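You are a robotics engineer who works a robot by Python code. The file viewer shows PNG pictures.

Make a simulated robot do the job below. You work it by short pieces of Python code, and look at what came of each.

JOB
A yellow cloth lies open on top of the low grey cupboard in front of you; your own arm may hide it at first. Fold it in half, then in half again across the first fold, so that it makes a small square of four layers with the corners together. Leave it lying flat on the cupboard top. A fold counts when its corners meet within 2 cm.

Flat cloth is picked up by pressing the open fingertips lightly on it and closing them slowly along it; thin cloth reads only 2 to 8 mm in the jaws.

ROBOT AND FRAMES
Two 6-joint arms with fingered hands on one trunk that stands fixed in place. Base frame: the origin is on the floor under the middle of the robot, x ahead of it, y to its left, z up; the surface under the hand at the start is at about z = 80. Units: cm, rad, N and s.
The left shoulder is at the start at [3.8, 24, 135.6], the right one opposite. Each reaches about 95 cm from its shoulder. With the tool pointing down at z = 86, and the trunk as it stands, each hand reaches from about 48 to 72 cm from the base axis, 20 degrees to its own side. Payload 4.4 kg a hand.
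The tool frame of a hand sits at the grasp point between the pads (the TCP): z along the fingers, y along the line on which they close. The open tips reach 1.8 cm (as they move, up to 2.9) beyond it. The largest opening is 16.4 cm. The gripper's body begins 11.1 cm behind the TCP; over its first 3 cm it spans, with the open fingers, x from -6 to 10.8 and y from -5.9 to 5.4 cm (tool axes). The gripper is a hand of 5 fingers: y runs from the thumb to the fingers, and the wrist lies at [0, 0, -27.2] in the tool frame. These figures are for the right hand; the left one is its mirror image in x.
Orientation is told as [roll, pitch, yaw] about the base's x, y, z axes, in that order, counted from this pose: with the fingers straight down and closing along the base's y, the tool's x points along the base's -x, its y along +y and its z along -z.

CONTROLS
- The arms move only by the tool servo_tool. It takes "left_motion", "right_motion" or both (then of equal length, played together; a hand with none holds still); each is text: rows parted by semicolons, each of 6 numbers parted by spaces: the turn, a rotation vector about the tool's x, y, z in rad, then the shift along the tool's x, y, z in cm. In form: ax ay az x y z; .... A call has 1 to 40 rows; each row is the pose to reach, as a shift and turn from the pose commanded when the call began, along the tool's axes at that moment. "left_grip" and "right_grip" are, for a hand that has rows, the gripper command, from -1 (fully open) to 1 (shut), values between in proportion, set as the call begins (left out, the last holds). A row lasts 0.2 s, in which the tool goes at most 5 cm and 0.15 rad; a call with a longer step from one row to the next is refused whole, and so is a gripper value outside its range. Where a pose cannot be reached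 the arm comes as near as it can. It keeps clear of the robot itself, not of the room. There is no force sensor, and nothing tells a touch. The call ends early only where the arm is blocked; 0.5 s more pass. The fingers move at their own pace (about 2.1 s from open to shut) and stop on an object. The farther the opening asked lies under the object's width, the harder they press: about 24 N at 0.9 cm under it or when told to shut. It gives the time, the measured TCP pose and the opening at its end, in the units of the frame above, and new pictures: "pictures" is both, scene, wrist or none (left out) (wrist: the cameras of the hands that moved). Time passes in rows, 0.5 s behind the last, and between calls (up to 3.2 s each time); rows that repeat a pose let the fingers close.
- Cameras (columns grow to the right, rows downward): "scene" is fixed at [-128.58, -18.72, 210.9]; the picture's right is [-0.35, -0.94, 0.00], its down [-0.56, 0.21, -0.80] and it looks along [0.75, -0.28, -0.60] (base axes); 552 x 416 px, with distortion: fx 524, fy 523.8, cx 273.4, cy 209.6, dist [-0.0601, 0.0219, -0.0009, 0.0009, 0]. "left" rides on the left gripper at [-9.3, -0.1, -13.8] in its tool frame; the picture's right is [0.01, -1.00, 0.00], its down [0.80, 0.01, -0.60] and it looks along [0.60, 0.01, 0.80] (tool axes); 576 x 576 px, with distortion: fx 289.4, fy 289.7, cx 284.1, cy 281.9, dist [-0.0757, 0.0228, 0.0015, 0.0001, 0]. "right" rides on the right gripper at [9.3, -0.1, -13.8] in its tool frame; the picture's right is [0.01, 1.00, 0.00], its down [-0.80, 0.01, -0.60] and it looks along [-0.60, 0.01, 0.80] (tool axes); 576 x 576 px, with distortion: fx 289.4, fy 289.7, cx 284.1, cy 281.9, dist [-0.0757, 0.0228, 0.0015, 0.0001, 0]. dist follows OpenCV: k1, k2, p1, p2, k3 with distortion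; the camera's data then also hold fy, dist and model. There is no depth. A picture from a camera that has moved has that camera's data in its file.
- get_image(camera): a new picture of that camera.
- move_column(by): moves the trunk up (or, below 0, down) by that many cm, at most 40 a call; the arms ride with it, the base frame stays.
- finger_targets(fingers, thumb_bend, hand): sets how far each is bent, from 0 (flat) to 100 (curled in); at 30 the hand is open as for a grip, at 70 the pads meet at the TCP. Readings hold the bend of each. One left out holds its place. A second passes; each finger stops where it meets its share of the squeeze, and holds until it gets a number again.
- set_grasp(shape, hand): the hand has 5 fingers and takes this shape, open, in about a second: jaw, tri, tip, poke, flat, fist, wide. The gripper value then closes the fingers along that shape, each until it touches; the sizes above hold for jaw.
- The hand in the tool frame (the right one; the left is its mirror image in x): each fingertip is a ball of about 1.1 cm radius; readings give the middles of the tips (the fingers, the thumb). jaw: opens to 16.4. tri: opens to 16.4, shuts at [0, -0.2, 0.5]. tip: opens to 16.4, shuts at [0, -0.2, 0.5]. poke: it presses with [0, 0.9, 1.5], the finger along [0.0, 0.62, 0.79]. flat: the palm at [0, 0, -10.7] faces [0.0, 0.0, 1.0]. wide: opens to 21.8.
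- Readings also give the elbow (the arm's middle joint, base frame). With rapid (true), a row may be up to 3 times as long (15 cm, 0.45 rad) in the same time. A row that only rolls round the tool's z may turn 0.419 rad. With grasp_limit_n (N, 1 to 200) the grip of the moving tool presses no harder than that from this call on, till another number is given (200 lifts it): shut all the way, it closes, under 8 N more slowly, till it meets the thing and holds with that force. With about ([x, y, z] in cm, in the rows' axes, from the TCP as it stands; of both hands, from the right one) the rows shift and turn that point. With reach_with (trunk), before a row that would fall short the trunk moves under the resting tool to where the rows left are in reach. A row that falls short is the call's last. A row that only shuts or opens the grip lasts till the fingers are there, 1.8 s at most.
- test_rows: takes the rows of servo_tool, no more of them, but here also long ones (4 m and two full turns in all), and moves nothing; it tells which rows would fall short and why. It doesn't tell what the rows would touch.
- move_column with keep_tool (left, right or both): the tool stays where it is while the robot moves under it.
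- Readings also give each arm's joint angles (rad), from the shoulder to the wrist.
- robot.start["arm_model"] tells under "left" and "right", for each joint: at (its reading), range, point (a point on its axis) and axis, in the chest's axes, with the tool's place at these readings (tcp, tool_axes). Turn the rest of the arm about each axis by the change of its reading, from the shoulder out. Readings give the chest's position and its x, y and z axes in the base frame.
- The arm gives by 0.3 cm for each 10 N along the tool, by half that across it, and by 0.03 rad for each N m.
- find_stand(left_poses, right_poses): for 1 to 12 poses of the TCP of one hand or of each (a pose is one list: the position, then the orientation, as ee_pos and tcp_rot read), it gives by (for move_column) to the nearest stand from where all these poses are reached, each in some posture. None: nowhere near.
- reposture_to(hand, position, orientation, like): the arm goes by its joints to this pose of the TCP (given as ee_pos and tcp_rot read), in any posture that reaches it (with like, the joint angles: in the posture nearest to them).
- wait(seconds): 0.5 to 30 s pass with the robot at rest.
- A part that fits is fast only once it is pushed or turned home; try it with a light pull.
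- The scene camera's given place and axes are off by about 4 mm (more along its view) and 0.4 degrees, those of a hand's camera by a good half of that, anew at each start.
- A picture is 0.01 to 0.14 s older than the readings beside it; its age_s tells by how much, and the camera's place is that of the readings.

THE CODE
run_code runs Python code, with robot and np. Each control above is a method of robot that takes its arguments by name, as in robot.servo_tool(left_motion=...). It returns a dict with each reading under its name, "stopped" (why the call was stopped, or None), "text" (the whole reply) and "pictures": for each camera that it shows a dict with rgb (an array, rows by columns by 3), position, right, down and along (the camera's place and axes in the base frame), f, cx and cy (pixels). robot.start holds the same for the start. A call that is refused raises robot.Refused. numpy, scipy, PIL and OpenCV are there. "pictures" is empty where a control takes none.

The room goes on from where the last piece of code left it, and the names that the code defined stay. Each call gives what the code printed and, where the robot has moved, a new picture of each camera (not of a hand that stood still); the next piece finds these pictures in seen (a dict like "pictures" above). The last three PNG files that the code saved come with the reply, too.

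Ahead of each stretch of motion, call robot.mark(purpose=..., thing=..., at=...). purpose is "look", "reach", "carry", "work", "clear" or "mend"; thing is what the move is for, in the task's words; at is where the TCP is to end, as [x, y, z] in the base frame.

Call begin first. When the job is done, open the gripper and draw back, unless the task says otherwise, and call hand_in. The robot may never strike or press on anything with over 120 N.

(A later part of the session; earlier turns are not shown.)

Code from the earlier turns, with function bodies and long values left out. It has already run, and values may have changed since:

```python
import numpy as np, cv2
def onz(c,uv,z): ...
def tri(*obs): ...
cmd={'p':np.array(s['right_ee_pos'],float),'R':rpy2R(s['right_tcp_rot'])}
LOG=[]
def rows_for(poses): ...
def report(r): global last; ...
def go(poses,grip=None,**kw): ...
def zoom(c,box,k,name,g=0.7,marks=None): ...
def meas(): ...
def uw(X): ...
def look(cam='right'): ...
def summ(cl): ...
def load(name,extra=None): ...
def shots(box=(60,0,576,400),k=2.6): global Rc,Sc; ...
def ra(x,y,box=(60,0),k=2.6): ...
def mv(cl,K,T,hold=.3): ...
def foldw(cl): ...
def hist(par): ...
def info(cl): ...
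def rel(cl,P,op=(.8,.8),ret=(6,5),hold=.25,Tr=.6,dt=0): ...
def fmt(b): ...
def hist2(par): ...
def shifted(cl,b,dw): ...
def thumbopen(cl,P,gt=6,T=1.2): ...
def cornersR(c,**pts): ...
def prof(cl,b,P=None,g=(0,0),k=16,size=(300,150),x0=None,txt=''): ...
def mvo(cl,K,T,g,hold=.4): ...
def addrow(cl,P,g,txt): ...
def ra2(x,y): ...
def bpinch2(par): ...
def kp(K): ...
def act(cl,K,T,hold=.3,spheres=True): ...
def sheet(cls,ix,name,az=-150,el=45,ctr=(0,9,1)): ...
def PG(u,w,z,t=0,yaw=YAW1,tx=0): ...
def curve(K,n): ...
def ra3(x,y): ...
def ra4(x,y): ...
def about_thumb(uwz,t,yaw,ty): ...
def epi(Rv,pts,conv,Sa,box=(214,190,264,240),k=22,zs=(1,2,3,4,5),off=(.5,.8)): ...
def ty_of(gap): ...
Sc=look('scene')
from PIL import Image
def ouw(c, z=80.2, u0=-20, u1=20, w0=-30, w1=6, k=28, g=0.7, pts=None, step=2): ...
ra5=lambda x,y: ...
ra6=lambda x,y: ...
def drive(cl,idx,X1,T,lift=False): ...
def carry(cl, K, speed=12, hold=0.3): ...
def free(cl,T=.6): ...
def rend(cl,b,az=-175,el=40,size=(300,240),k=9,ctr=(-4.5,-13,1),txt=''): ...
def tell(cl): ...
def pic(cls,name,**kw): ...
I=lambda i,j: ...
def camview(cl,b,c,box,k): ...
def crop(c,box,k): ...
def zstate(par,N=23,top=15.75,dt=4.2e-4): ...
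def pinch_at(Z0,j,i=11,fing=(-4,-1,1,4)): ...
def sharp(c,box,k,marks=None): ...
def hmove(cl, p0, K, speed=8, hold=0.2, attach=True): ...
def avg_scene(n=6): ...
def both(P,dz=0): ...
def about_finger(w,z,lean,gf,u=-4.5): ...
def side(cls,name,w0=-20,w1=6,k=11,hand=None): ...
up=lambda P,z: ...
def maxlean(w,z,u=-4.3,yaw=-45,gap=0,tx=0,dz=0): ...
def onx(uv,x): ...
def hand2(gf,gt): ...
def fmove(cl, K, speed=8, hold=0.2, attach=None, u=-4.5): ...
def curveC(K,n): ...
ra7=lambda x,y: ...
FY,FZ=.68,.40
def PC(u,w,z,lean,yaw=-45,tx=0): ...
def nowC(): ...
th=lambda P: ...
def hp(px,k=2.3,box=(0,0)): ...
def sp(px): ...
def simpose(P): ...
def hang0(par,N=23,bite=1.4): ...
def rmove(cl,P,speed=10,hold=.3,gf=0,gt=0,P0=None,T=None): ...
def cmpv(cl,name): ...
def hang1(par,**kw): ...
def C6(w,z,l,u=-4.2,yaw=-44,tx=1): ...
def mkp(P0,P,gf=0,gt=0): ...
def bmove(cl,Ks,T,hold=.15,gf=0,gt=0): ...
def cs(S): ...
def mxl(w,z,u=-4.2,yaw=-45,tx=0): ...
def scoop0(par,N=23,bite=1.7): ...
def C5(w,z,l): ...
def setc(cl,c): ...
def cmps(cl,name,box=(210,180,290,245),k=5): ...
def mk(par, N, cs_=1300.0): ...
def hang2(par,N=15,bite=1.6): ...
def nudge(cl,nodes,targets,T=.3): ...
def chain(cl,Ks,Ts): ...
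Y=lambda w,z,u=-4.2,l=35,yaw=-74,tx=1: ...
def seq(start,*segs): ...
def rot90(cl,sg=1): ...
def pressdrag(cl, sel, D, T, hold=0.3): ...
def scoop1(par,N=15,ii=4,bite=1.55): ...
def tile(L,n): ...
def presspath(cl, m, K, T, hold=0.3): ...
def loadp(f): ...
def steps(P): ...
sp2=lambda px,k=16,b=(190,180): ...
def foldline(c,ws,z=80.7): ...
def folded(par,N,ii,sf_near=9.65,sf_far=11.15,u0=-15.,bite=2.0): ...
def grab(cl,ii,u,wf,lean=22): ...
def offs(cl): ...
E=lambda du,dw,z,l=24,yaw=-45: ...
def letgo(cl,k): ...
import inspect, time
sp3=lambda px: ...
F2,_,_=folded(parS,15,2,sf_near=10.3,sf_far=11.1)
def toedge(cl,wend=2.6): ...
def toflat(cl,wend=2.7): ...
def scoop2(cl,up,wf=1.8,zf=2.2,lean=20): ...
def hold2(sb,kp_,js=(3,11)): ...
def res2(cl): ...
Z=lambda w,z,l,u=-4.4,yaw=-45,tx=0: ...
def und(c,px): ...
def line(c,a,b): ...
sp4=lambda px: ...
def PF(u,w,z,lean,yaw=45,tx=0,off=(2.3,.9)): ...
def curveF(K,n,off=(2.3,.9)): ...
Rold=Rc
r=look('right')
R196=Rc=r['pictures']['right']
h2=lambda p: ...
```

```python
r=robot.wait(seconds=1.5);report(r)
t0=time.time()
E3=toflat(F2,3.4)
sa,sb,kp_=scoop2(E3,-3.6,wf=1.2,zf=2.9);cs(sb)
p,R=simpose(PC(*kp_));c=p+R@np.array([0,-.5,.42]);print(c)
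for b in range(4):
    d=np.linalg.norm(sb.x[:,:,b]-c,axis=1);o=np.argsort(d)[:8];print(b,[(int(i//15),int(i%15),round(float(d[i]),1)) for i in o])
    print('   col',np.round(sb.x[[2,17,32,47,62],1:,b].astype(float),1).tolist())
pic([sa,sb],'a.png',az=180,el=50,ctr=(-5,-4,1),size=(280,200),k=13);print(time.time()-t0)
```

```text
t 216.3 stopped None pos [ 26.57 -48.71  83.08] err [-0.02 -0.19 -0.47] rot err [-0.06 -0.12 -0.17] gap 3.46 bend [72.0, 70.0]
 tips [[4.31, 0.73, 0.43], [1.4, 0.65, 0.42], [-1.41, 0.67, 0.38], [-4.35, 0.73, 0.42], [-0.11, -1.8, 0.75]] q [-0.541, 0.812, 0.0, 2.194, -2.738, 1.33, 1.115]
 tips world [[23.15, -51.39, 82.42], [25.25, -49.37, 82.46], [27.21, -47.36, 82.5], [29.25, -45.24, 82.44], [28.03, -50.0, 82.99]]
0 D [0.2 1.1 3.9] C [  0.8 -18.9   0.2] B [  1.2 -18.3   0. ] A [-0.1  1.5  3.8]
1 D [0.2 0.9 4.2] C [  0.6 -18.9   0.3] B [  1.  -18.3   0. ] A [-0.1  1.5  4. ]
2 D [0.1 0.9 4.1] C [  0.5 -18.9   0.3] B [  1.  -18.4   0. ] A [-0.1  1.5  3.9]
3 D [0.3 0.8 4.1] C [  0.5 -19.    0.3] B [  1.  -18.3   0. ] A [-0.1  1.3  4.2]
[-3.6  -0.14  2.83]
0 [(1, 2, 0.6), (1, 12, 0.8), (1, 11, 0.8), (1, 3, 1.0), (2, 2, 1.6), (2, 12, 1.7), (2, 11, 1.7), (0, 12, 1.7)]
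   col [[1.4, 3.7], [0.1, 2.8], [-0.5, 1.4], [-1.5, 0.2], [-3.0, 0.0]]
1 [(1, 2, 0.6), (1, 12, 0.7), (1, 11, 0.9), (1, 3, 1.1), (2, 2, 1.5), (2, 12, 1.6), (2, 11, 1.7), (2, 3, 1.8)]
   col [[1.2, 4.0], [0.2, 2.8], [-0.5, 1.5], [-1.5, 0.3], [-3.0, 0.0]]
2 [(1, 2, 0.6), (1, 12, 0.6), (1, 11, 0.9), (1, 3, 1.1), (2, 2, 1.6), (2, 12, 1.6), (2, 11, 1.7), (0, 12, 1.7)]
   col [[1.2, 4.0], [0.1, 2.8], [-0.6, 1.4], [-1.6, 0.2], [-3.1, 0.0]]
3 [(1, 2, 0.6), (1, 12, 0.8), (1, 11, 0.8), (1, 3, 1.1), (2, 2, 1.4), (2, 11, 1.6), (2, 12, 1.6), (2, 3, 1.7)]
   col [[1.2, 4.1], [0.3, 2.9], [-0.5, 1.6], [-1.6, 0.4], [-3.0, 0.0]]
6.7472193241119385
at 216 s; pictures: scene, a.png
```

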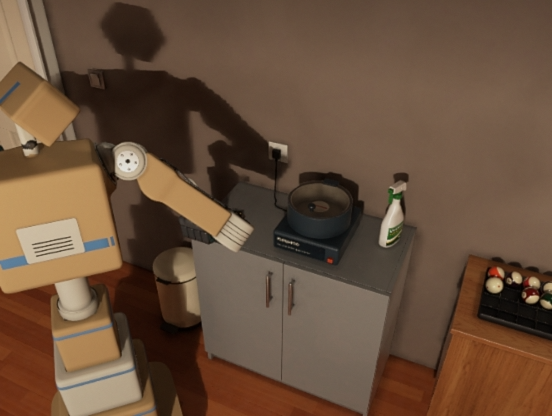

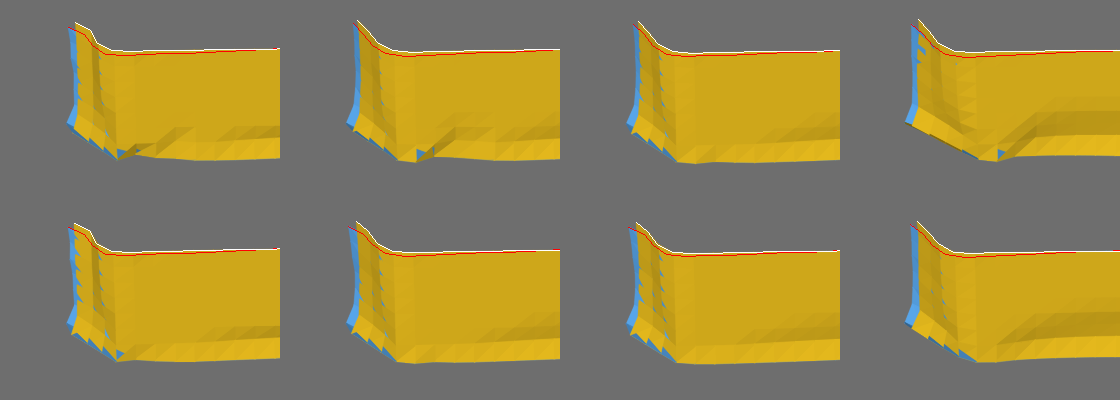

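```python
def hold3(sb,kp_,bite=2.0):
    cl=sb.take(range(sb.B));p,R=simpose(PC(*kp_));c=p+R@np.array([0,-.55,.55]);zt=R[:,2];yt=R[:,1]
    ids=[i*15+j for i in (0,1) for j in (2,3,11,12)];T=[]
    for k in ids:
        i,j=divmod(k,15);X=c-zt*(bite-i*cl.h)+yt*(.15 if j<7 else -.15);X=np.repeat(X[:,None],cl.B,1);X[0]=cl.x[k,0];T.append(X)
    drive(cl,np.array(ids),np.array(T),.15);cl.attach(ids,np.tile(p,(cl.B,1)),np.tile(R,(cl.B,1,1)));cl.v*=0
    return bmove(cl,[[kp_,np.add(kp_,(0,0,.001,0,0,0))]]*cl.B,.1,.1,gf=-.4,gt=.5)
def chain2(cl,Ks,Ts):
    out=[]
    for i,T in enumerate(Ts):
        cl=bmove(cl,[k[i] for k in Ks],T,gf=-.4,gt=.5);out.append(cl)
    return out
t0=time.time()
H3=hold3(sb,kp_);cs(H3)
Z=lambda w,z,l,u=-3.6,yaw=-45,tx=0:(u,w,z,l,yaw,tx)
def arc(wl,zl=3.8,ll=-22,H=10,du=.4):
    return seq(kp_,[Z(-.3,6.3,15),Z(-3.6,H-1,6,-3.5),Z(-7.5,H,-4,-3.4)],[Z(wl+3.3,H-1.2,-13,-3.6+du),Z(wl+.9,6.5,-19,-3.6+du)],[Z(wl,zl,ll,-3.6+du)])
TR=[arc(-14.0),arc(-15.0)]
res=chain2(H3.take([0,1,3]*2),[TR[i//3] for i in range(6)],[.9,.7,.4]);res2(res[-1])
def rel(cl,ks,mode='f'):
    cl=cl.take(range(cl.B));cl.ai=None
    same=[[k,np.add(k,(0,0,.001,0,0,0))] for k in ks]
    a=bmove(cl,same,.2,.15,gf=(-.4,1.2) if mode=='f' else -.4,gt=.5 if mode=='f' else (.5,2.))
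    g=dict(gf=1.2,gt=.5) if mode=='f' else dict(gf=-.4,gt=2.)
    b=bmove(a,[[k,(k[0],k[1]-2.2,3.5,-10,-45,0),(k[0],k[1]-4.6,3.3,0,-45,0),(k[0],k[1]-6,4.2,3,-45,0),(k[0],k[1]-6.3,8,5,-45,0)] for k in ks],.8,.3,**g)
    return [a,b]
rr=rel(res[-1],[TR[i//3][-1][-1] for i in range(6)]);print('after');res2(rr[-1]);print(time.time()-t0)
pic(res+rr,'a.png',az=15,el=20,ctr=(-5,-11,4),size=(230,170),k=9)
```

```text
0 D [-0.   1.4  4. ] C [  0.7 -18.9   0.2] B [  1.2 -18.3   0. ] A [-0.2  1.5  4.3]
1 D [-0.   1.3  4.2] C [  0.6 -18.9   0.3] B [  1.  -18.3   0. ] A [-0.2  1.4  4.3]
2 D [-0.2  1.3  4.1] C [  0.5 -18.9   0.3] B [  1.  -18.4   0. ] A [-0.1  0.8  4.6]
3 D [0.1 1.2 4.1] C [  0.5 -19.    0.3] B [  1.  -18.3   0. ] A [-0.1  1.3  4.4]
0 A-B [-0.8, 2.1, 4.7] D-C [-1.5, 1.1, 2.6] D-A [-1.1, -1.8, -1.9] C-B [-0.4, -0.8, 0.2] tube [0.6, 4.5, 4.5] B [1.2, -18.4] zmax 4.7 wmax -7.7
1 A-B [-0.7, 2.0, 4.6] D-C [-0.2, 1.9, 3.8] D-A [0.1, -0.9, -0.5] C-B [-0.5, -0.8, 0.3] tube [0.2, 1.8, 4.3] B [1.0, -18.3] zmax 5.0 wmax -7.6
2 A-B [-0.7, 2.3, 4.6] D-C [0.2, 2.4, 3.8] D-A [0.3, -0.8, -0.5] C-B [-0.6, -0.9, 0.3] tube [0.2, 0.9, 3.7] B [1.0, -18.3] zmax 4.7 wmax -7.8
3 A-B [-0.9, 1.2, 4.6] D-C [-1.2, 0.7, 2.5] D-A [-0.8, -1.5, -1.9] C-B [-0.5, -1.0, 0.2] tube [0.5, 3.7, 4.4] B [1.2, -18.4] zmax 4.7 wmax -8.2
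4 A-B [-0.7, 1.2, 4.7] D-C [-0.0, 1.4, 3.8] D-A [0.1, -0.8, -0.6] C-B [-0.5, -1.0, 0.2] tube [0.2, 3.0, 4.5] B [1.0, -18.3] zmax 4.7 wmax -8.0
5 A-B [-0.7, 1.4, 4.6] D-C [0.2, 1.4, 3.8] D-A [0.3, -0.9, -0.6] C-B [-0.6, -1.0, 0.3] tube [-0.0, 0.3, 3.5] B [1.0, -18.3] zmax 4.7 wmax -8.1
after
0 A-B [-0.5, -0.4, 7.8] D-C [-1.6, -2.4, -0.1] D-A [-2.0, -3.5, -7.8] C-B [-0.9, -1.5, 0.1] tube [1.0, 1.1, 6.8] B [1.2, -19.4] zmax 8.3 wmax -10.9
1 A-B [0.9, 1.6, 0.7] D-C [-0.1, 0.2, 0.3] D-A [-1.3, -2.0, -0.2] C-B [-0.2, -0.7, 0.2] tube [1.6, 0.3, 2.5] B [1.1, -18.3] zmax 2.5 wmax -7.5
2 A-B [-0.3, -0.2, 0.9] D-C [0.0, 0.2, 0.2] D-A [0.2, -0.6, -0.4] C-B [-0.2, -1.0, 0.3] tube [0.5, 0.1, 2.7] B [1.6, -18.3] zmax 3.1 wmax -8.9
3 A-B [-0.7, -1.5, 7.8] D-C [-2.9, -3.7, 0.0] D-A [-3.3, -4.0, -7.8] C-B [-1.1, -1.8, 0.0] tube [0.9, 0.6, 6.6] B [1.3, -19.4] zmax 8.3 wmax -11.6
4 A-B [-0.5, -0.3, 0.9] D-C [-0.4, -0.4, 0.1] D-A [-0.3, -1.2, -0.5] C-B [-0.4, -1.2, 0.3] tube [0.3, 0.2, 3.1] B [1.3, -18.8] zmax 3.1 wmax -8.8
5 A-B [-0.2, -0.7, 0.6] D-C [0.2, 0.0, -0.4] D-A [0.2, -0.5, -0.6] C-B [-0.1, -1.2, 0.4] tube [0.9, -0.3, 2.8] B [1.4, -18.4] zmax 3.3 wmax -9.4
34.081002950668335
at 216 s; pictures: a.png
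```

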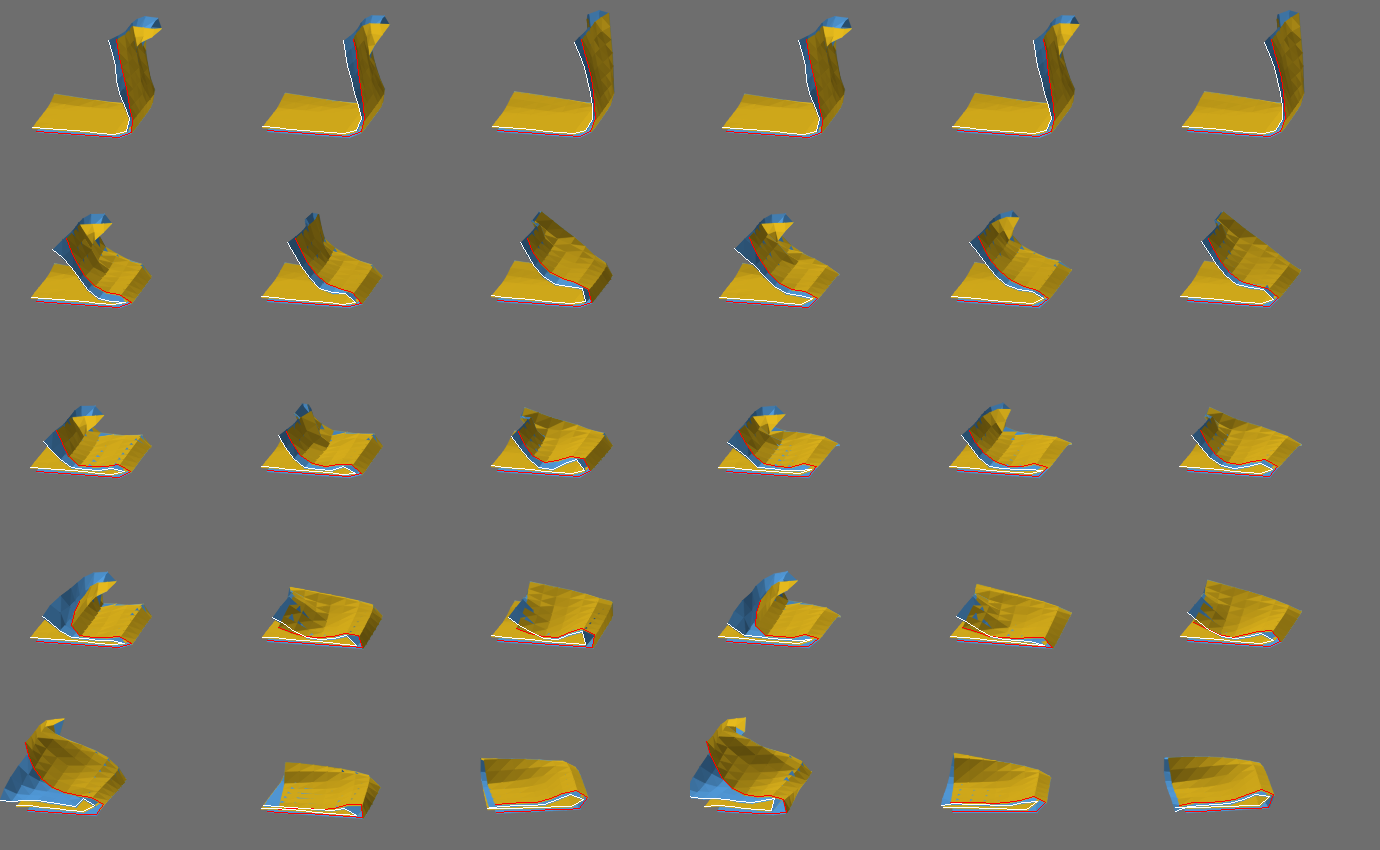

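```python
g0=tuple(nowC())+(20,45,0);g1=(-14.3,-7.1,10.0,-4,45,0)
P=curveC([g0,(-21.3,-7.3,6.2,15,45,0),(-18.2,-7.2,9.0,6,45,0),g1],13)
print(steps(P));t_=robot.test_rows(right_motion=rows_for(P+curveC([g1,(-10.6,-7,8.8,-13,45,0),(-8.2,-6.9,6.5,-19,45,0),(-7.3,-6.9,3.8,-22,45,0),(-3,-6.9,3.3,-3,45,0)],14)))['text'];print(t_)
if t_.startswith('every row'):
    robot.mark(purpose='work',thing='yellow cloth',at=np.round(P[-1][0],1).tolist())
    r=go(P)
    shots((0,0,576,450),2.2)
    Image.fromarray(ouw(Rc,80.6,-20,2,-18,2,44)).save('c.png')
    Image.fromarray(sharp(Sc,(185,185,265,255),14)).save('b.png')
```

```text
(np.float64(1.17), 0.044)
every row is in reach
right fingertips at the last pose, as now bent (base frame): [[37.1, -64.7, 83.0], [39.2, -62.7, 83.0], [41.1, -60.7, 83.0], [43.2, -58.6, 83.0], [41.9, -63.4, 82.6]]
t 219.5 stopped None pos [ 32.58 -54.39  89.99] err [-0.02 -0.15 -0.36] rot err [ 0.33  0.07 -0.14] gap 3.46 bend [72.0, 70.0]
 tips [[4.29, 0.85, 0.49], [1.46, 0.78, 0.44], [-1.49, 0.79, 0.4], [-4.24, 0.75, 0.33], [-0.02, -1.66, 0.6]] q [-0.187, 1.208, 0.0, 1.792, -1.911, 1.501, 0.932]
 tips world [[28.93, -56.81, 89.56], [30.98, -54.86, 89.6], [33.05, -52.76, 89.64], [35.02, -50.84, 89.7], [33.74, -55.52, 89.29]]
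at 220 s; pictures: scene, right, a.png, c.png, b.png
```

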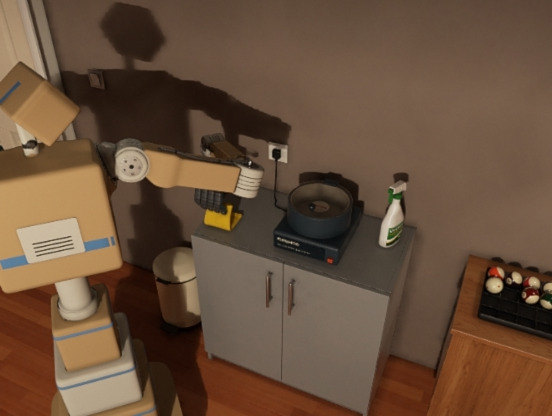

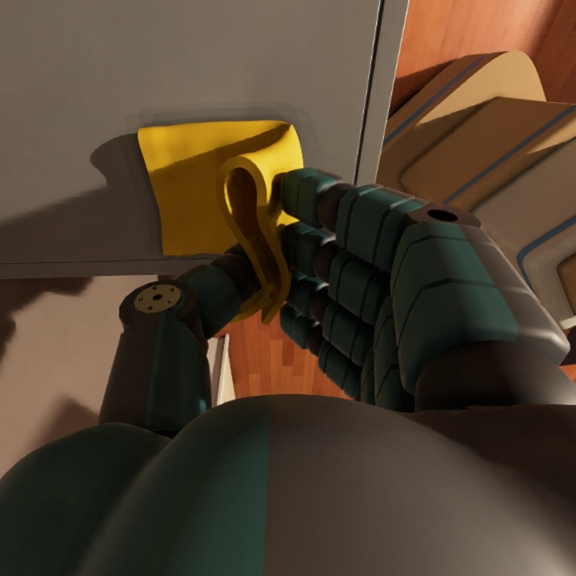

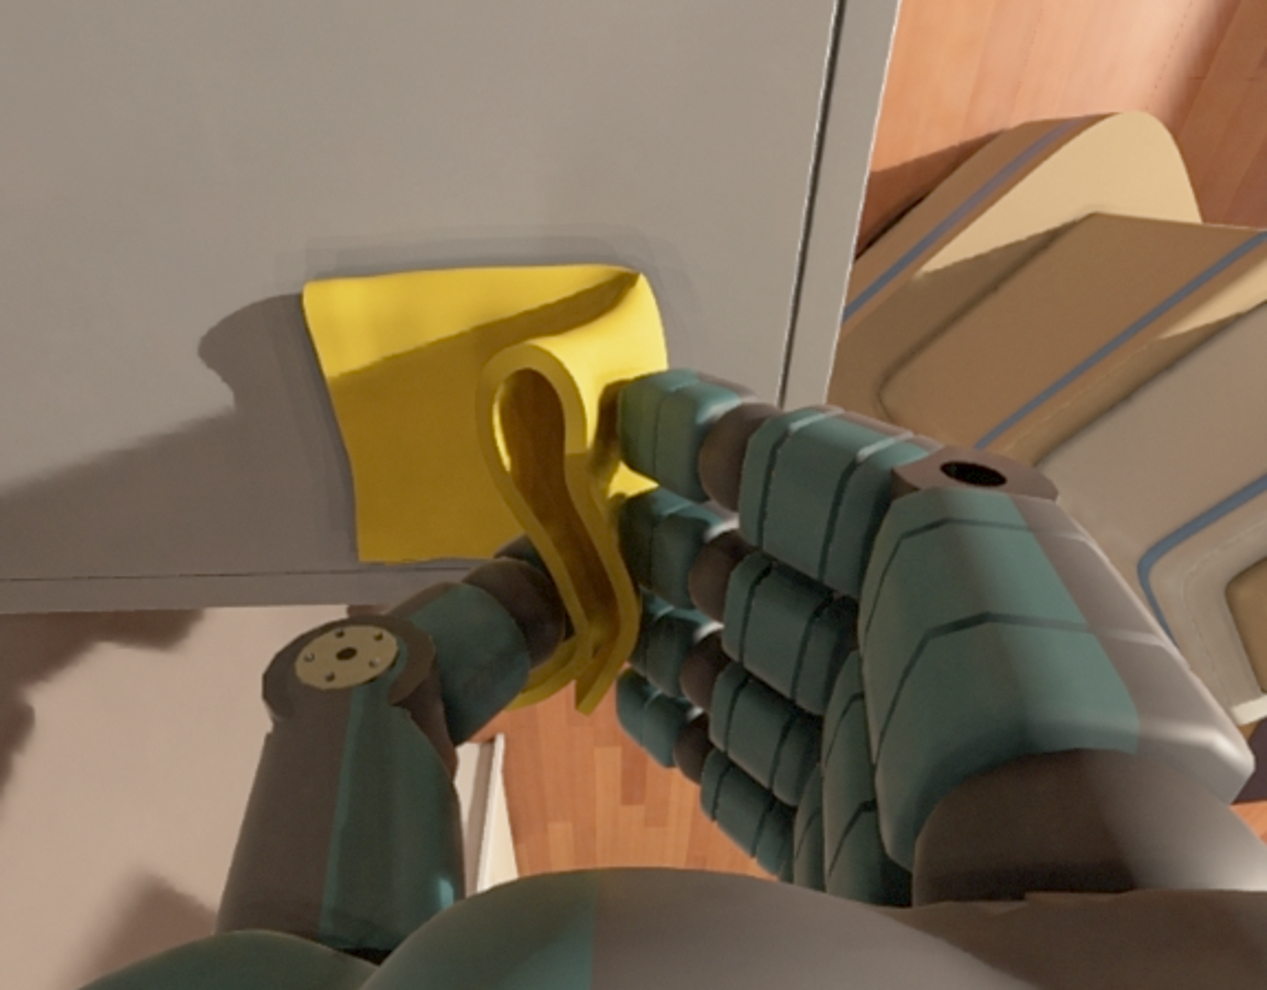

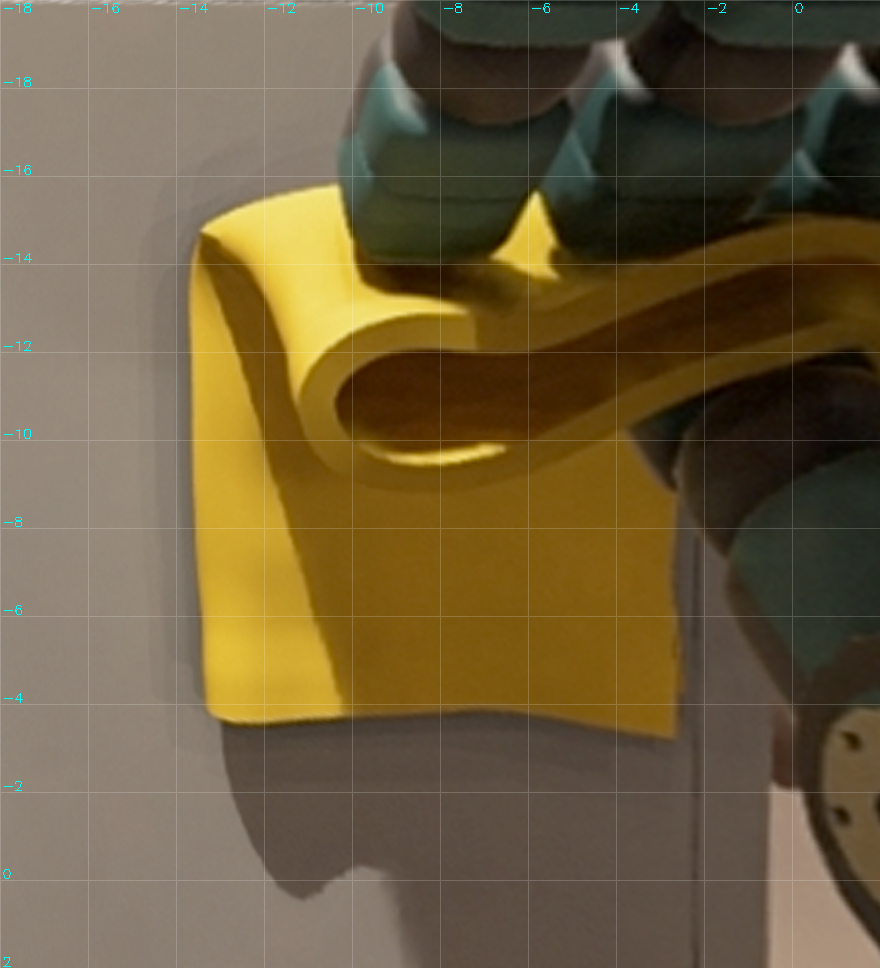

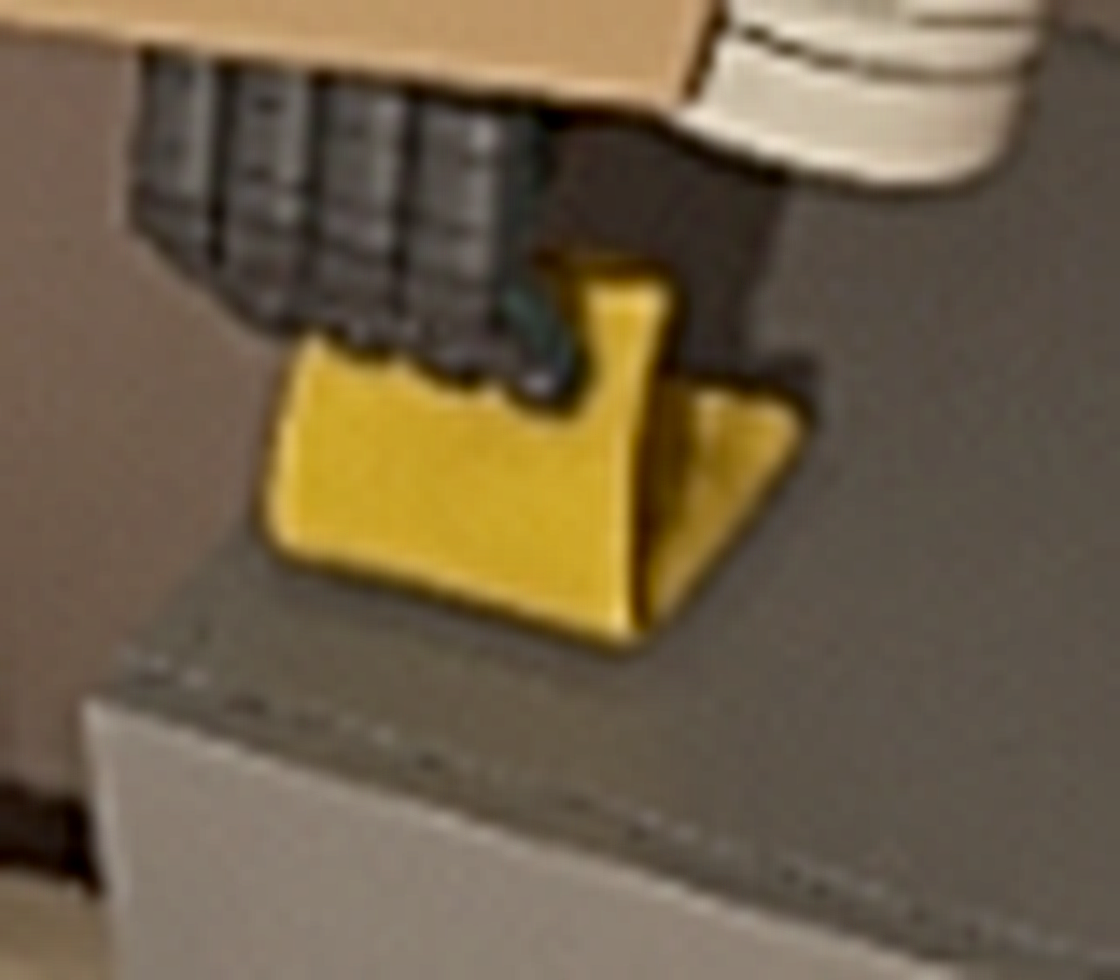

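```python
R197=Rc;S197=Sc
print('cam',np.round(uw(np.array(Rc['position'])),2))
zoom(Rc,(200,220,320,340),9,'a.png',.45)
zoom(Rc,(140,220,220,275),13,'b.png',.5)
X,e=tri((Rc,hp((520,345),2.2)),(Sc,sp4((672,285))));print('near tube end',np.round(uw(X),2),e)
X,e=tri((Rc,hp((305,290),2.2)),(Sc,sp4((806,415))));print('far tube end',np.round(uw(X),2),e)
X,e=tri((Rc,hp((640,272),2.2)),(Sc,sp4((640,638))));print('kink',np.round(uw(X),2),e)
X,e=tri((Rc,hp((360,561),2.2)),(R196,h2((272,548))));print('C',np.round(uw(X),2),e)
print('fold left',[np.round(uw(onz(Sc,sp4((285,550)),80+z)),2).tolist() for z in (0,.5)])
```

```text
cam [-12.72 -16.56  23.77]
near tube end [-11.62 -13.94  12.04] [0.11, 0.11]
far tube end [ -4.19 -13.59   2.24] [0.33, 0.33]
kink [-14.54 -13.81   1.7 ] [0.21, 0.21]
C [-3.56 -3.24  1.38] [0.08, 0.08]
fold left [[-13.38, -1.7, 0.0], [-13.91, -2.06, 0.5]]
at 220 s; pictures: a.png, b.png
```

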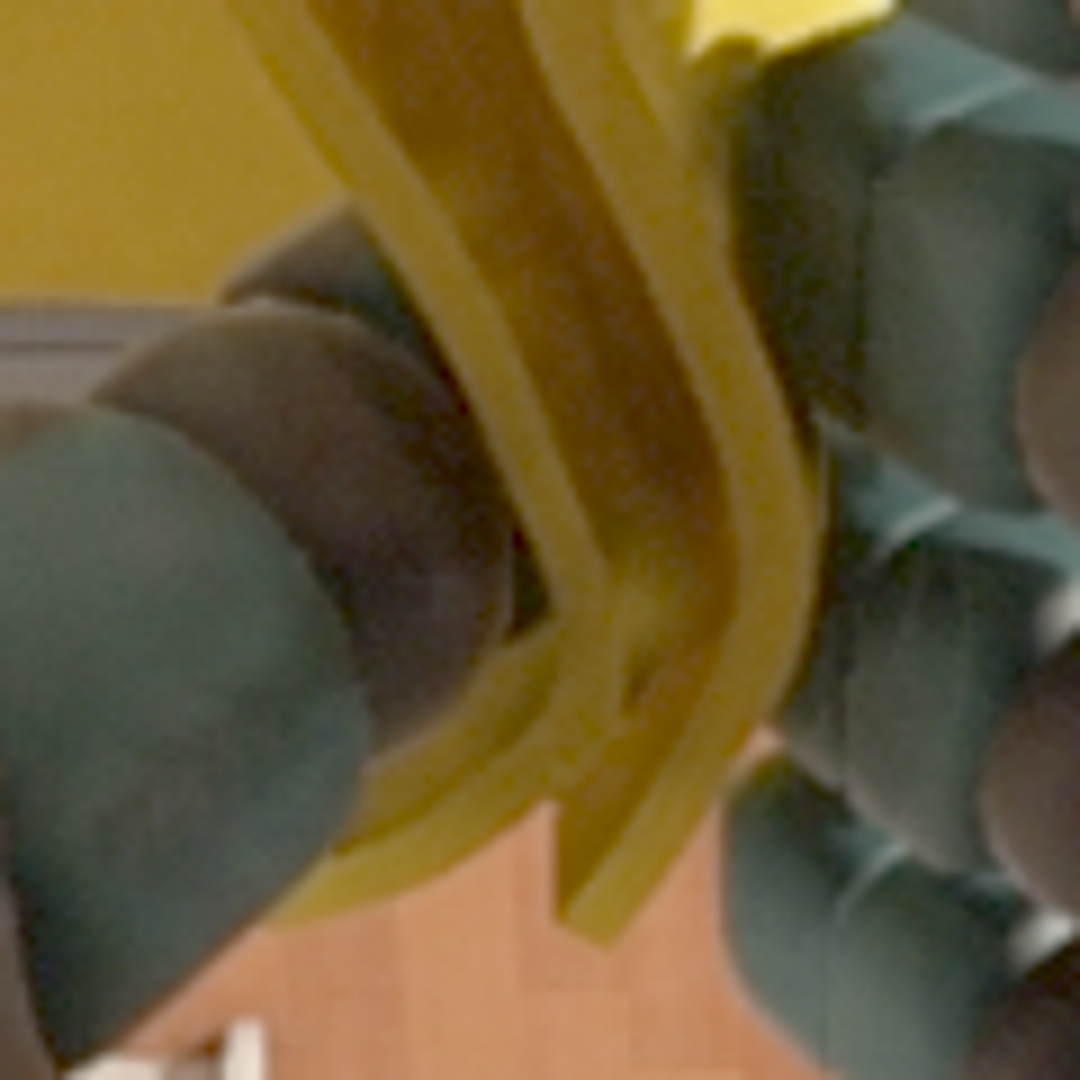

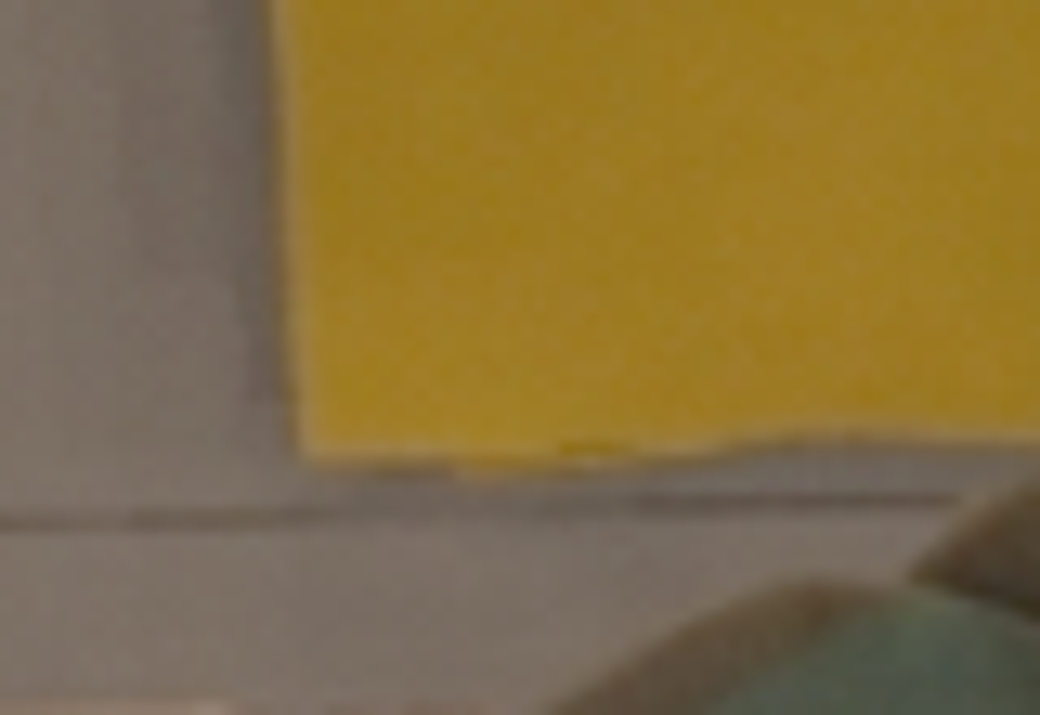

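```python
g2=(-8.1,-6.65,6.2,-20,45,0)
P=curveC([g1,(-10.6,-6.85,8.9,-13,45,0),g2],10)
print(steps(P));t_=robot.test_rows(right_motion=rows_for(P))['text'];print(t_)
if t_.startswith('every row'):
    robot.mark(purpose='work',thing='yellow cloth',at=np.round(P[-1][0],1).tolist())
    r=go(P)
    shots((60,60,460,400),3)
    Image.fromarray(ouw(Rc,80.6,-20,2,-18,2,44)).save('c.png')
    Image.fromarray(sharp(Sc,(195,190,260,245),17)).save('b.png')
```

```text
(np.float64(0.91), 0.035)
every row is in reach
right fingertips at the last pose, as now bent (base frame): [[33.6, -60.9, 85.9], [35.7, -58.8, 85.9], [37.6, -56.8, 85.9], [39.7, -54.8, 85.9], [38.3, -59.4, 84.9]]
t 222.0 stopped None pos [ 37.35 -58.63  86.04] err [-0.   -0.27 -0.3 ] rot err [ 0.18  0.2  -0.21] gap 3.46 bend [71.0, 70.0]
 tips [[4.29, 0.85, 0.49], [1.46, 0.78, 0.44], [-1.49, 0.79, 0.4], [-4.24, 0.75, 0.33], [-0.02, -1.66, 0.6]] q [0.267, 0.939, 0.0, 1.072, -2.077, 1.82, 0.478]
 tips world [[33.64, -61.0, 85.88], [35.69, -59.05, 85.89], [37.77, -56.95, 85.93], [39.75, -55.04, 85.98], [38.33, -59.57, 84.91]]
at 222 s; pictures: scene, right, a.png, c.png, b.png
```

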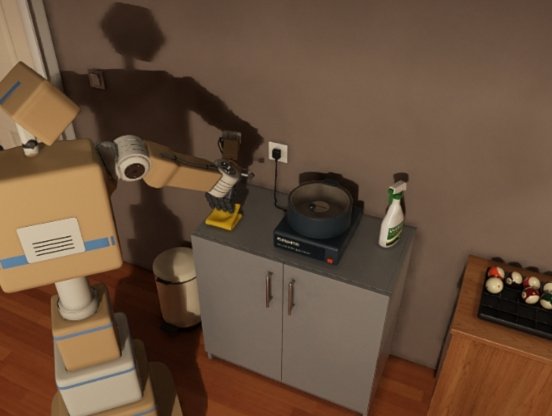

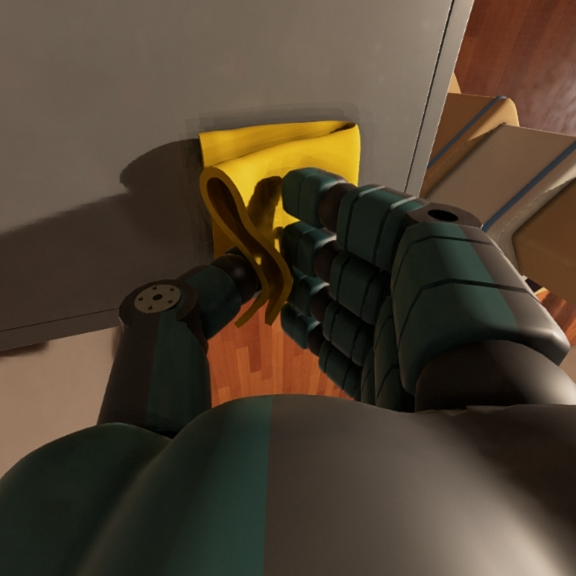

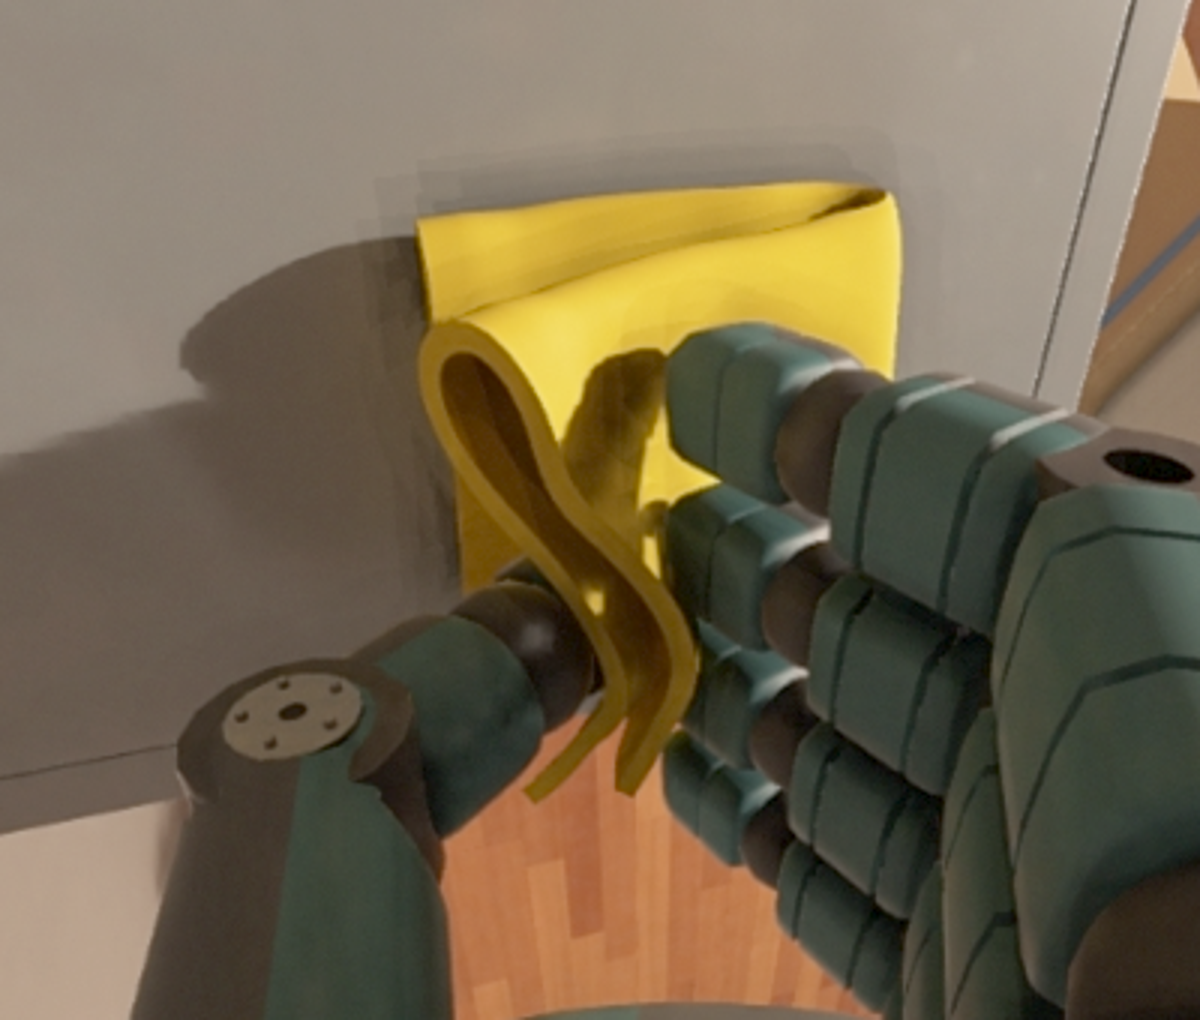

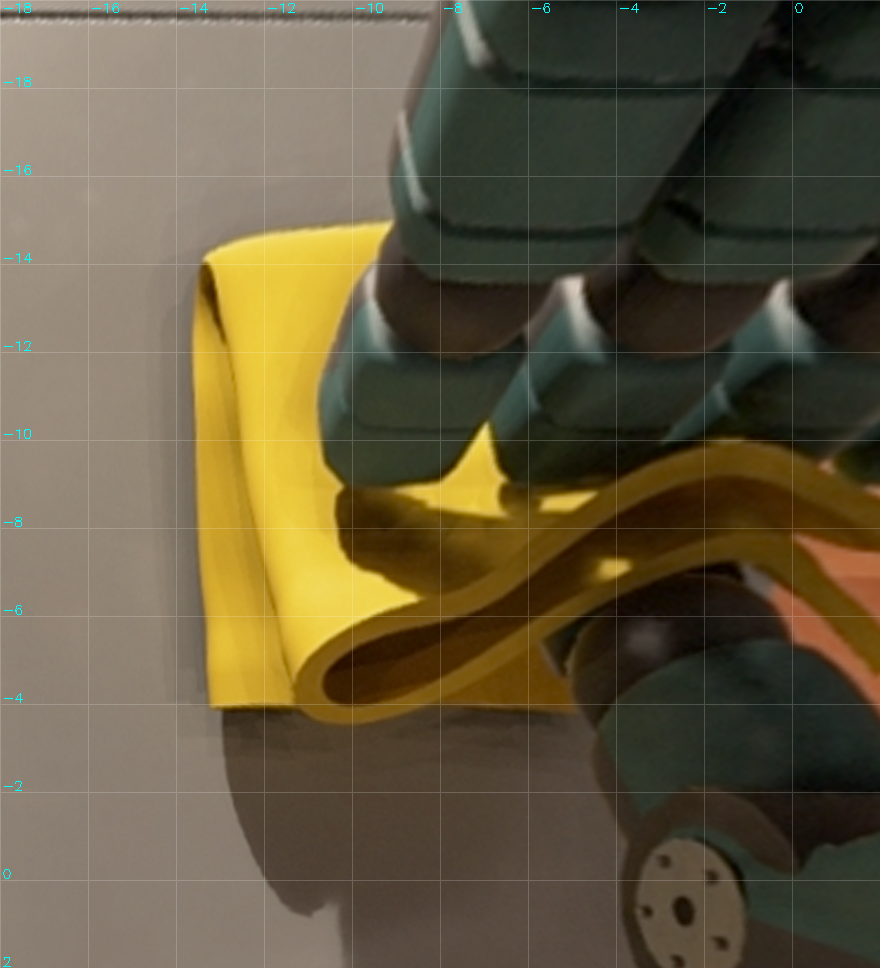

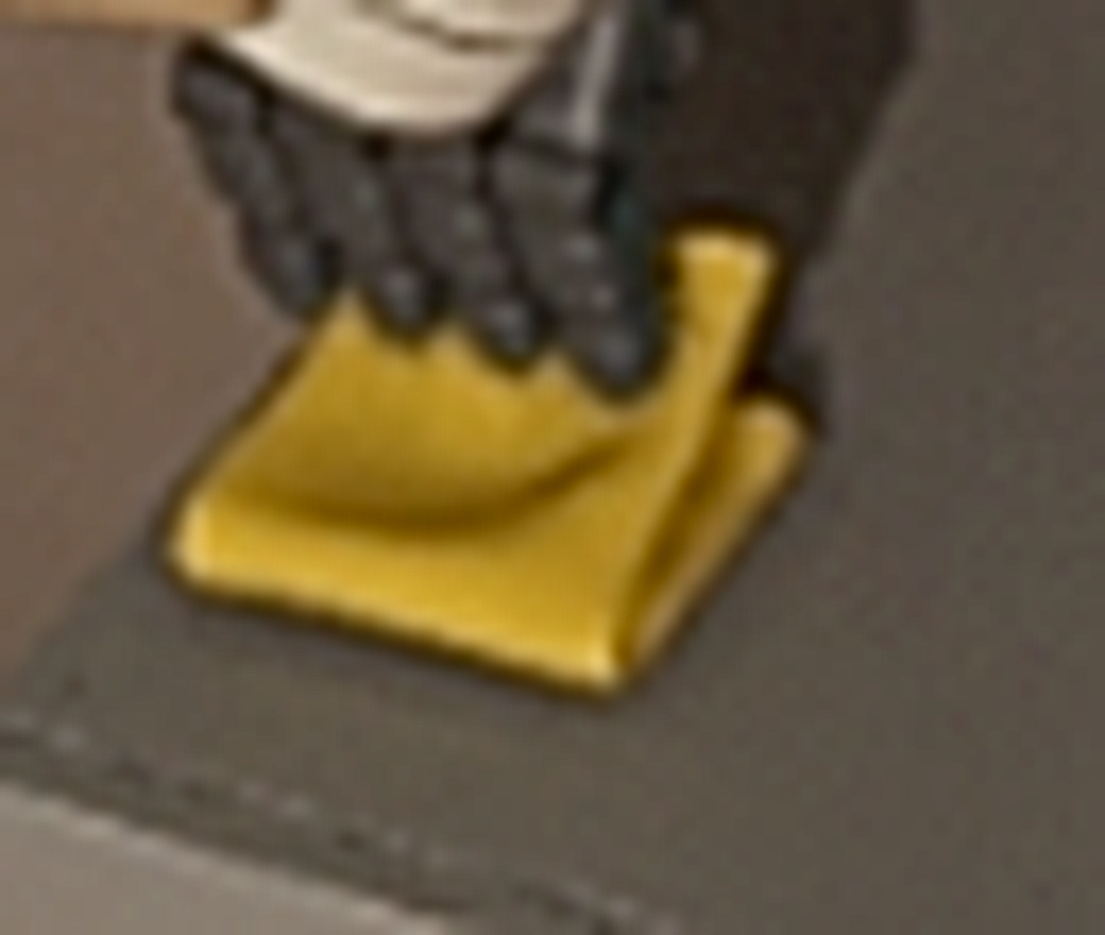

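```python
R198=Rc;S198=Sc
h3=lambda p:hp(p,3,(60,60));sp5=lambda px:sp2(px,17,(195,190))
print('cam',np.round(uw(np.array(Rc['position'])),2),'tips',np.round(uw(meas()[0]+meas()[1]@np.array([0,.78,.42])),2))
Q={}
for nm,a,b in [('near tube end',(447,325),(772,250)),('near tube end2',(440,335),(765,245)),('far tube end',(418,222),(808,425)),('kink',(890,195),(622,675))]:
    X,e=tri((Rc,h3(a)),(Sc,sp5(b)));Q[nm]=uw(X);print(nm,np.round(uw(X),2),e)
print(np.linalg.norm(Q['near tube end']-Q['kink']),np.linalg.norm(Q['far tube end']-Q['kink']))
for nm,p,zs in [('kink',(890,195),(.6,1,1.5)),('far tube',(418,222),(.6,1,1.5)),('A',(625,795),(5,6,7,8)),('D',(533,798),(5,6,7,8)),('tube end',(447,325),(5,6,7)),('pinch outer',(690,665),(6,7,8))]:
    print(nm,[np.round(uw(onz(Rc,h3(p),80+z)),2).tolist() for z in zs])
print('fold line (scene)',[np.round(uw(onz(Sc,sp5(p),80+.3)),2).tolist() for p in [(180,585),(400,640),(610,690)]])
```

```text
cam [ -2.44 -16.07  18.94] tips [-8.01 -6.85  5.91]
near tube end [ -3.64 -12.86   6.71] [0.01, 0.01]
near tube end2 [ -3.54 -12.68   6.72] [0.04, 0.04]
far tube end [ -3.78 -13.53   1.84] [0.16, 0.16]
kink [-13.53 -13.65   1.4 ] [0.21, 0.21]
11.25506014358534 9.761456834285308
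kink [[-14.13, -13.33, 0.6], [-13.88, -13.39, 1.0], [-13.56, -13.47, 1.5]]
far tube [[-3.94, -13.19, 0.6], [-3.91, -13.25, 1.0], [-3.87, -13.33, 1.5]]
A [[-6.46, -1.51, 5.0], [-6.18, -2.55, 6.0], [-5.89, -3.6, 7.0], [-5.6, -4.64, 8.0]]
D [[-4.32, -2.1, 5.0], [-4.19, -3.1, 6.0], [-4.05, -4.1, 7.0], [-3.92, -5.11, 8.0]]
tube end [[-3.81, -12.4, 5.0], [-3.71, -12.66, 6.0], [-3.61, -12.93, 7.0]]
pinch outer [[-7.59, -5.73, 6.0], [-7.19, -6.53, 7.0], [-6.8, -7.33, 8.0]]
fold line (scene) [[-13.73, -2.04, 0.3], [-13.38, -7.82, 0.3], [-12.97, -13.19, 0.3]]
at 222 s; pictures: none, as the robot has not moved
```

```python
def hold4(sb,kp_,bite=2.0):
    cl=sb.take(range(sb.B));p,R=simpose(PC(*kp_));c=p+R@np.array([0,-.55,.55]);zt=R[:,2];yt=R[:,1]
    ids=[i*15+j for i in (0,1) for j in (2,3,11,12)];ex=[j for j in range(15) if j not in (2,3,11,12)];T=[]
    for k in ids+ex:
        i,j=divmod(k,15);X=c-zt*(bite-i*cl.h)+yt*((.15 if j<7 else -.15) if k in ids or not 4<j<10 else {5:-.2,6:0,7:-.6,8:-1.3,9:-1.1}[j]);X=np.repeat(X[:,None],cl.B,1);X[0]=cl.x[k,0];T.append(X)
    drive(cl,np.array(ids+ex),np.array(T),.2);cl.attach(ids,np.tile(p,(cl.B,1)),np.tile(R,(cl.B,1,1)));cl.v*=0
    return bmove(cl,[[kp_,np.add(kp_,(0,0,.001,0,0,0))]]*cl.B,.1,.1,gf=-.4,gt=.5)
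t0=time.time()
H4=hold4(sb,kp_)
# real u  ->  model w : far corner B is at u=-4.2 and w=-18.3
Y=lambda u,z,l,du=.4:(-3.6+du,-18.3-(u+4.2)+.1,z,l,-45,0)
T0=seq(kp_,[Y(-21.3,6.2,15,0),Y(-18.2,9,6,.1),Y(-14.3,10,-4,.2)],[Y(-10.6,8.9,-13),Y(-8.1,6.2,-20)])
r0=chain2(H4,[T0]*4,[.9,.7])
def tubeinfo(cl):
    for b in range(cl.B):
        X=cl.x[7::15,:,b];k=X[:,1].argmax();print(b,'tube end u,z',np.round([-(X[0,1]+18.3)-4.2,X[0,2]],1),'kink u %.1f'%(-(X[k,1]+18.3)-4.2),'far %.1f'%(-(X[-1,1]+18.3)-4.2),'fold mid u %.1f'%(-(cl.x[3::15,1,b].max()+18.3)-4.2))
tubeinfo(r0[0]);tubeinfo(r0[1]);J=r0[1]
k=Y(-8.1,6.2,-20)
OP=[seq(k,[Y(-8.1,5,-21)],[Y(-8.1,3.9,-22)]),
    seq(k,[Y(-9.3,5.6,-21)],[Y(-9.4,3.9,-22)]),
    seq(k,[Y(-10.2,6.9,-17),Y(-11.5,6.8,-15)],[Y(-9.9,5.6,-20),Y(-9.3,3.9,-22)]),
    seq(k,[Y(-10.8,7.8,-14),Y(-13.3,8.3,-8)],[Y(-10.6,6.6,-17),Y(-9.3,3.9,-22)])]
r1=chain2(J.take([1,2,3]*4),[OP[i//3] for i in range(12)],[.5,.5]);L_=r1[-1].take(range(12));L_.ai=None;L_=free(L_,.6);res2(L_);print(time.time()-t0)
pic([J.take([1,2,3]*2),r1[0].take(range(6)),r1[0].take(range(6,12)),r1[1].take(range(6)),r1[1].take(range(6,12))],'a.png',az=8,el=12,ctr=(-5,-13,4),size=(220,150),k=11)
```

```text
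0 tube end u,z [-12.7  11.2] kink u -14.3 far -3.5 fold mid u -14.8
1 tube end u,z [-12.7  11.2] kink u -14.4 far -3.6 fold mid u -14.9
2 tube end u,z [-12.6  11.2] kink u -14.4 far -3.5 fold mid u -14.9
3 tube end u,z [-12.4  11.2] kink u -14.4 far -3.5 fold mid u -15.0
0 tube end u,z [-5.   6.1] kink u -14.0 far -3.4 fold mid u -14.4
1 tube end u,z [-4.9  6. ] kink u -14.1 far -3.5 fold mid u -14.5
2 tube end u,z [-5.   6.1] kink u -14.0 far -3.4 fold mid u -14.4
3 tube end u,z [-4.8  6.3] kink u -14.1 far -3.5 fold mid u -14.4
0 A-B [0.5, 0.7, 0.8] D-C [0.0, 0.1, -0.3] D-A [-1.0, -1.5, -0.8] C-B [-0.5, -0.9, 0.4] tube [1.4, 0.0, 3.0] B [1.1, -18.3] zmax 3.0 wmax -7.5
1 A-B [0.2, 0.4, 0.9] D-C [-0.0, 0.2, -0.3] D-A [-0.7, -1.2, -0.9] C-B [-0.5, -0.9, 0.3] tube [1.2, 0.1, 2.9] B [1.0, -18.5] zmax 2.9 wmax -7.7
2 A-B [0.4, 0.7, 0.8] D-C [0.2, 0.3, -0.3] D-A [-0.7, -1.3, -0.8] C-B [-0.5, -0.9, 0.4] tube [1.4, 0.0, 3.0] B [1.0, -18.3] zmax 3.1 wmax -7.6
3 A-B [0.5, 1.5, -0.0] D-C [0.4, 0.5, 0.2] D-A [-0.5, -1.7, 0.4] C-B [-0.3, -0.7, 0.2] tube [1.9, 0.1, 2.7] B [1.0, -18.3] zmax 2.7 wmax -7.5
4 A-B [0.7, 1.1, 0.8] D-C [0.5, 0.5, 0.2] D-A [-0.6, -1.3, -0.4] C-B [-0.4, -0.7, 0.3] tube [1.8, 0.1, 2.7] B [1.0, -17.7] zmax 2.7 wmax -6.9
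5 A-B [1.1, 1.5, 0.8] D-C [0.7, 0.6, 0.1] D-A [-0.9, -1.7, -0.3] C-B [-0.5, -0.8, 0.3] tube [1.9, 0.1, 2.9] B [0.7, -18.1] zmax 2.9 wmax -7.2
6 A-B [1.1, 1.5, 0.4] D-C [0.3, 0.3, 0.1] D-A [-1.1, -1.9, -0.1] C-B [-0.3, -0.7, 0.2] tube [2.0, 0.0, 2.7] B [1.1, -18.3] zmax 2.7 wmax -7.5
7 A-B [0.3, 0.7, 0.8] D-C [0.3, 0.6, 0.4] D-A [-0.2, -0.8, -0.2] C-B [-0.3, -0.7, 0.3] tube [0.8, 0.1, 2.3] B [1.1, -18.1] zmax 2.3 wmax -7.4
8 A-B [0.5, 0.7, 0.8] D-C [0.7, 0.8, 0.3] D-A [-0.2, -0.7, -0.2] C-B [-0.5, -0.8, 0.3] tube [1.3, -0.2, 2.5] B [0.9, -18.2] zmax 2.9 wmax -7.6
9 A-B [1.1, 1.5, 0.4] D-C [0.2, 0.3, 0.0] D-A [-1.2, -1.9, -0.1] C-B [-0.3, -0.7, 0.3] tube [1.9, 0.1, 2.7] B [1.1, -18.3] zmax 2.7 wmax -7.4
10 A-B [1.2, 1.6, 0.6] D-C [0.4, 0.4, 0.1] D-A [-1.2, -1.9, -0.2] C-B [-0.4, -0.7, 0.2] tube [2.0, 0.1, 2.7] B [0.9, -17.8] zmax 2.7 wmax -6.9
11 A-B [1.3, 1.7, 0.7] D-C [0.8, 0.7, 0.1] D-A [-1.1, -1.7, -0.4] C-B [-0.6, -0.8, 0.3] tube [2.2, -0.1, 2.8] B [0.8, -18.1] zmax 2.8 wmax -7.3
34.47774648666382
at 222 s; pictures: a.png
```

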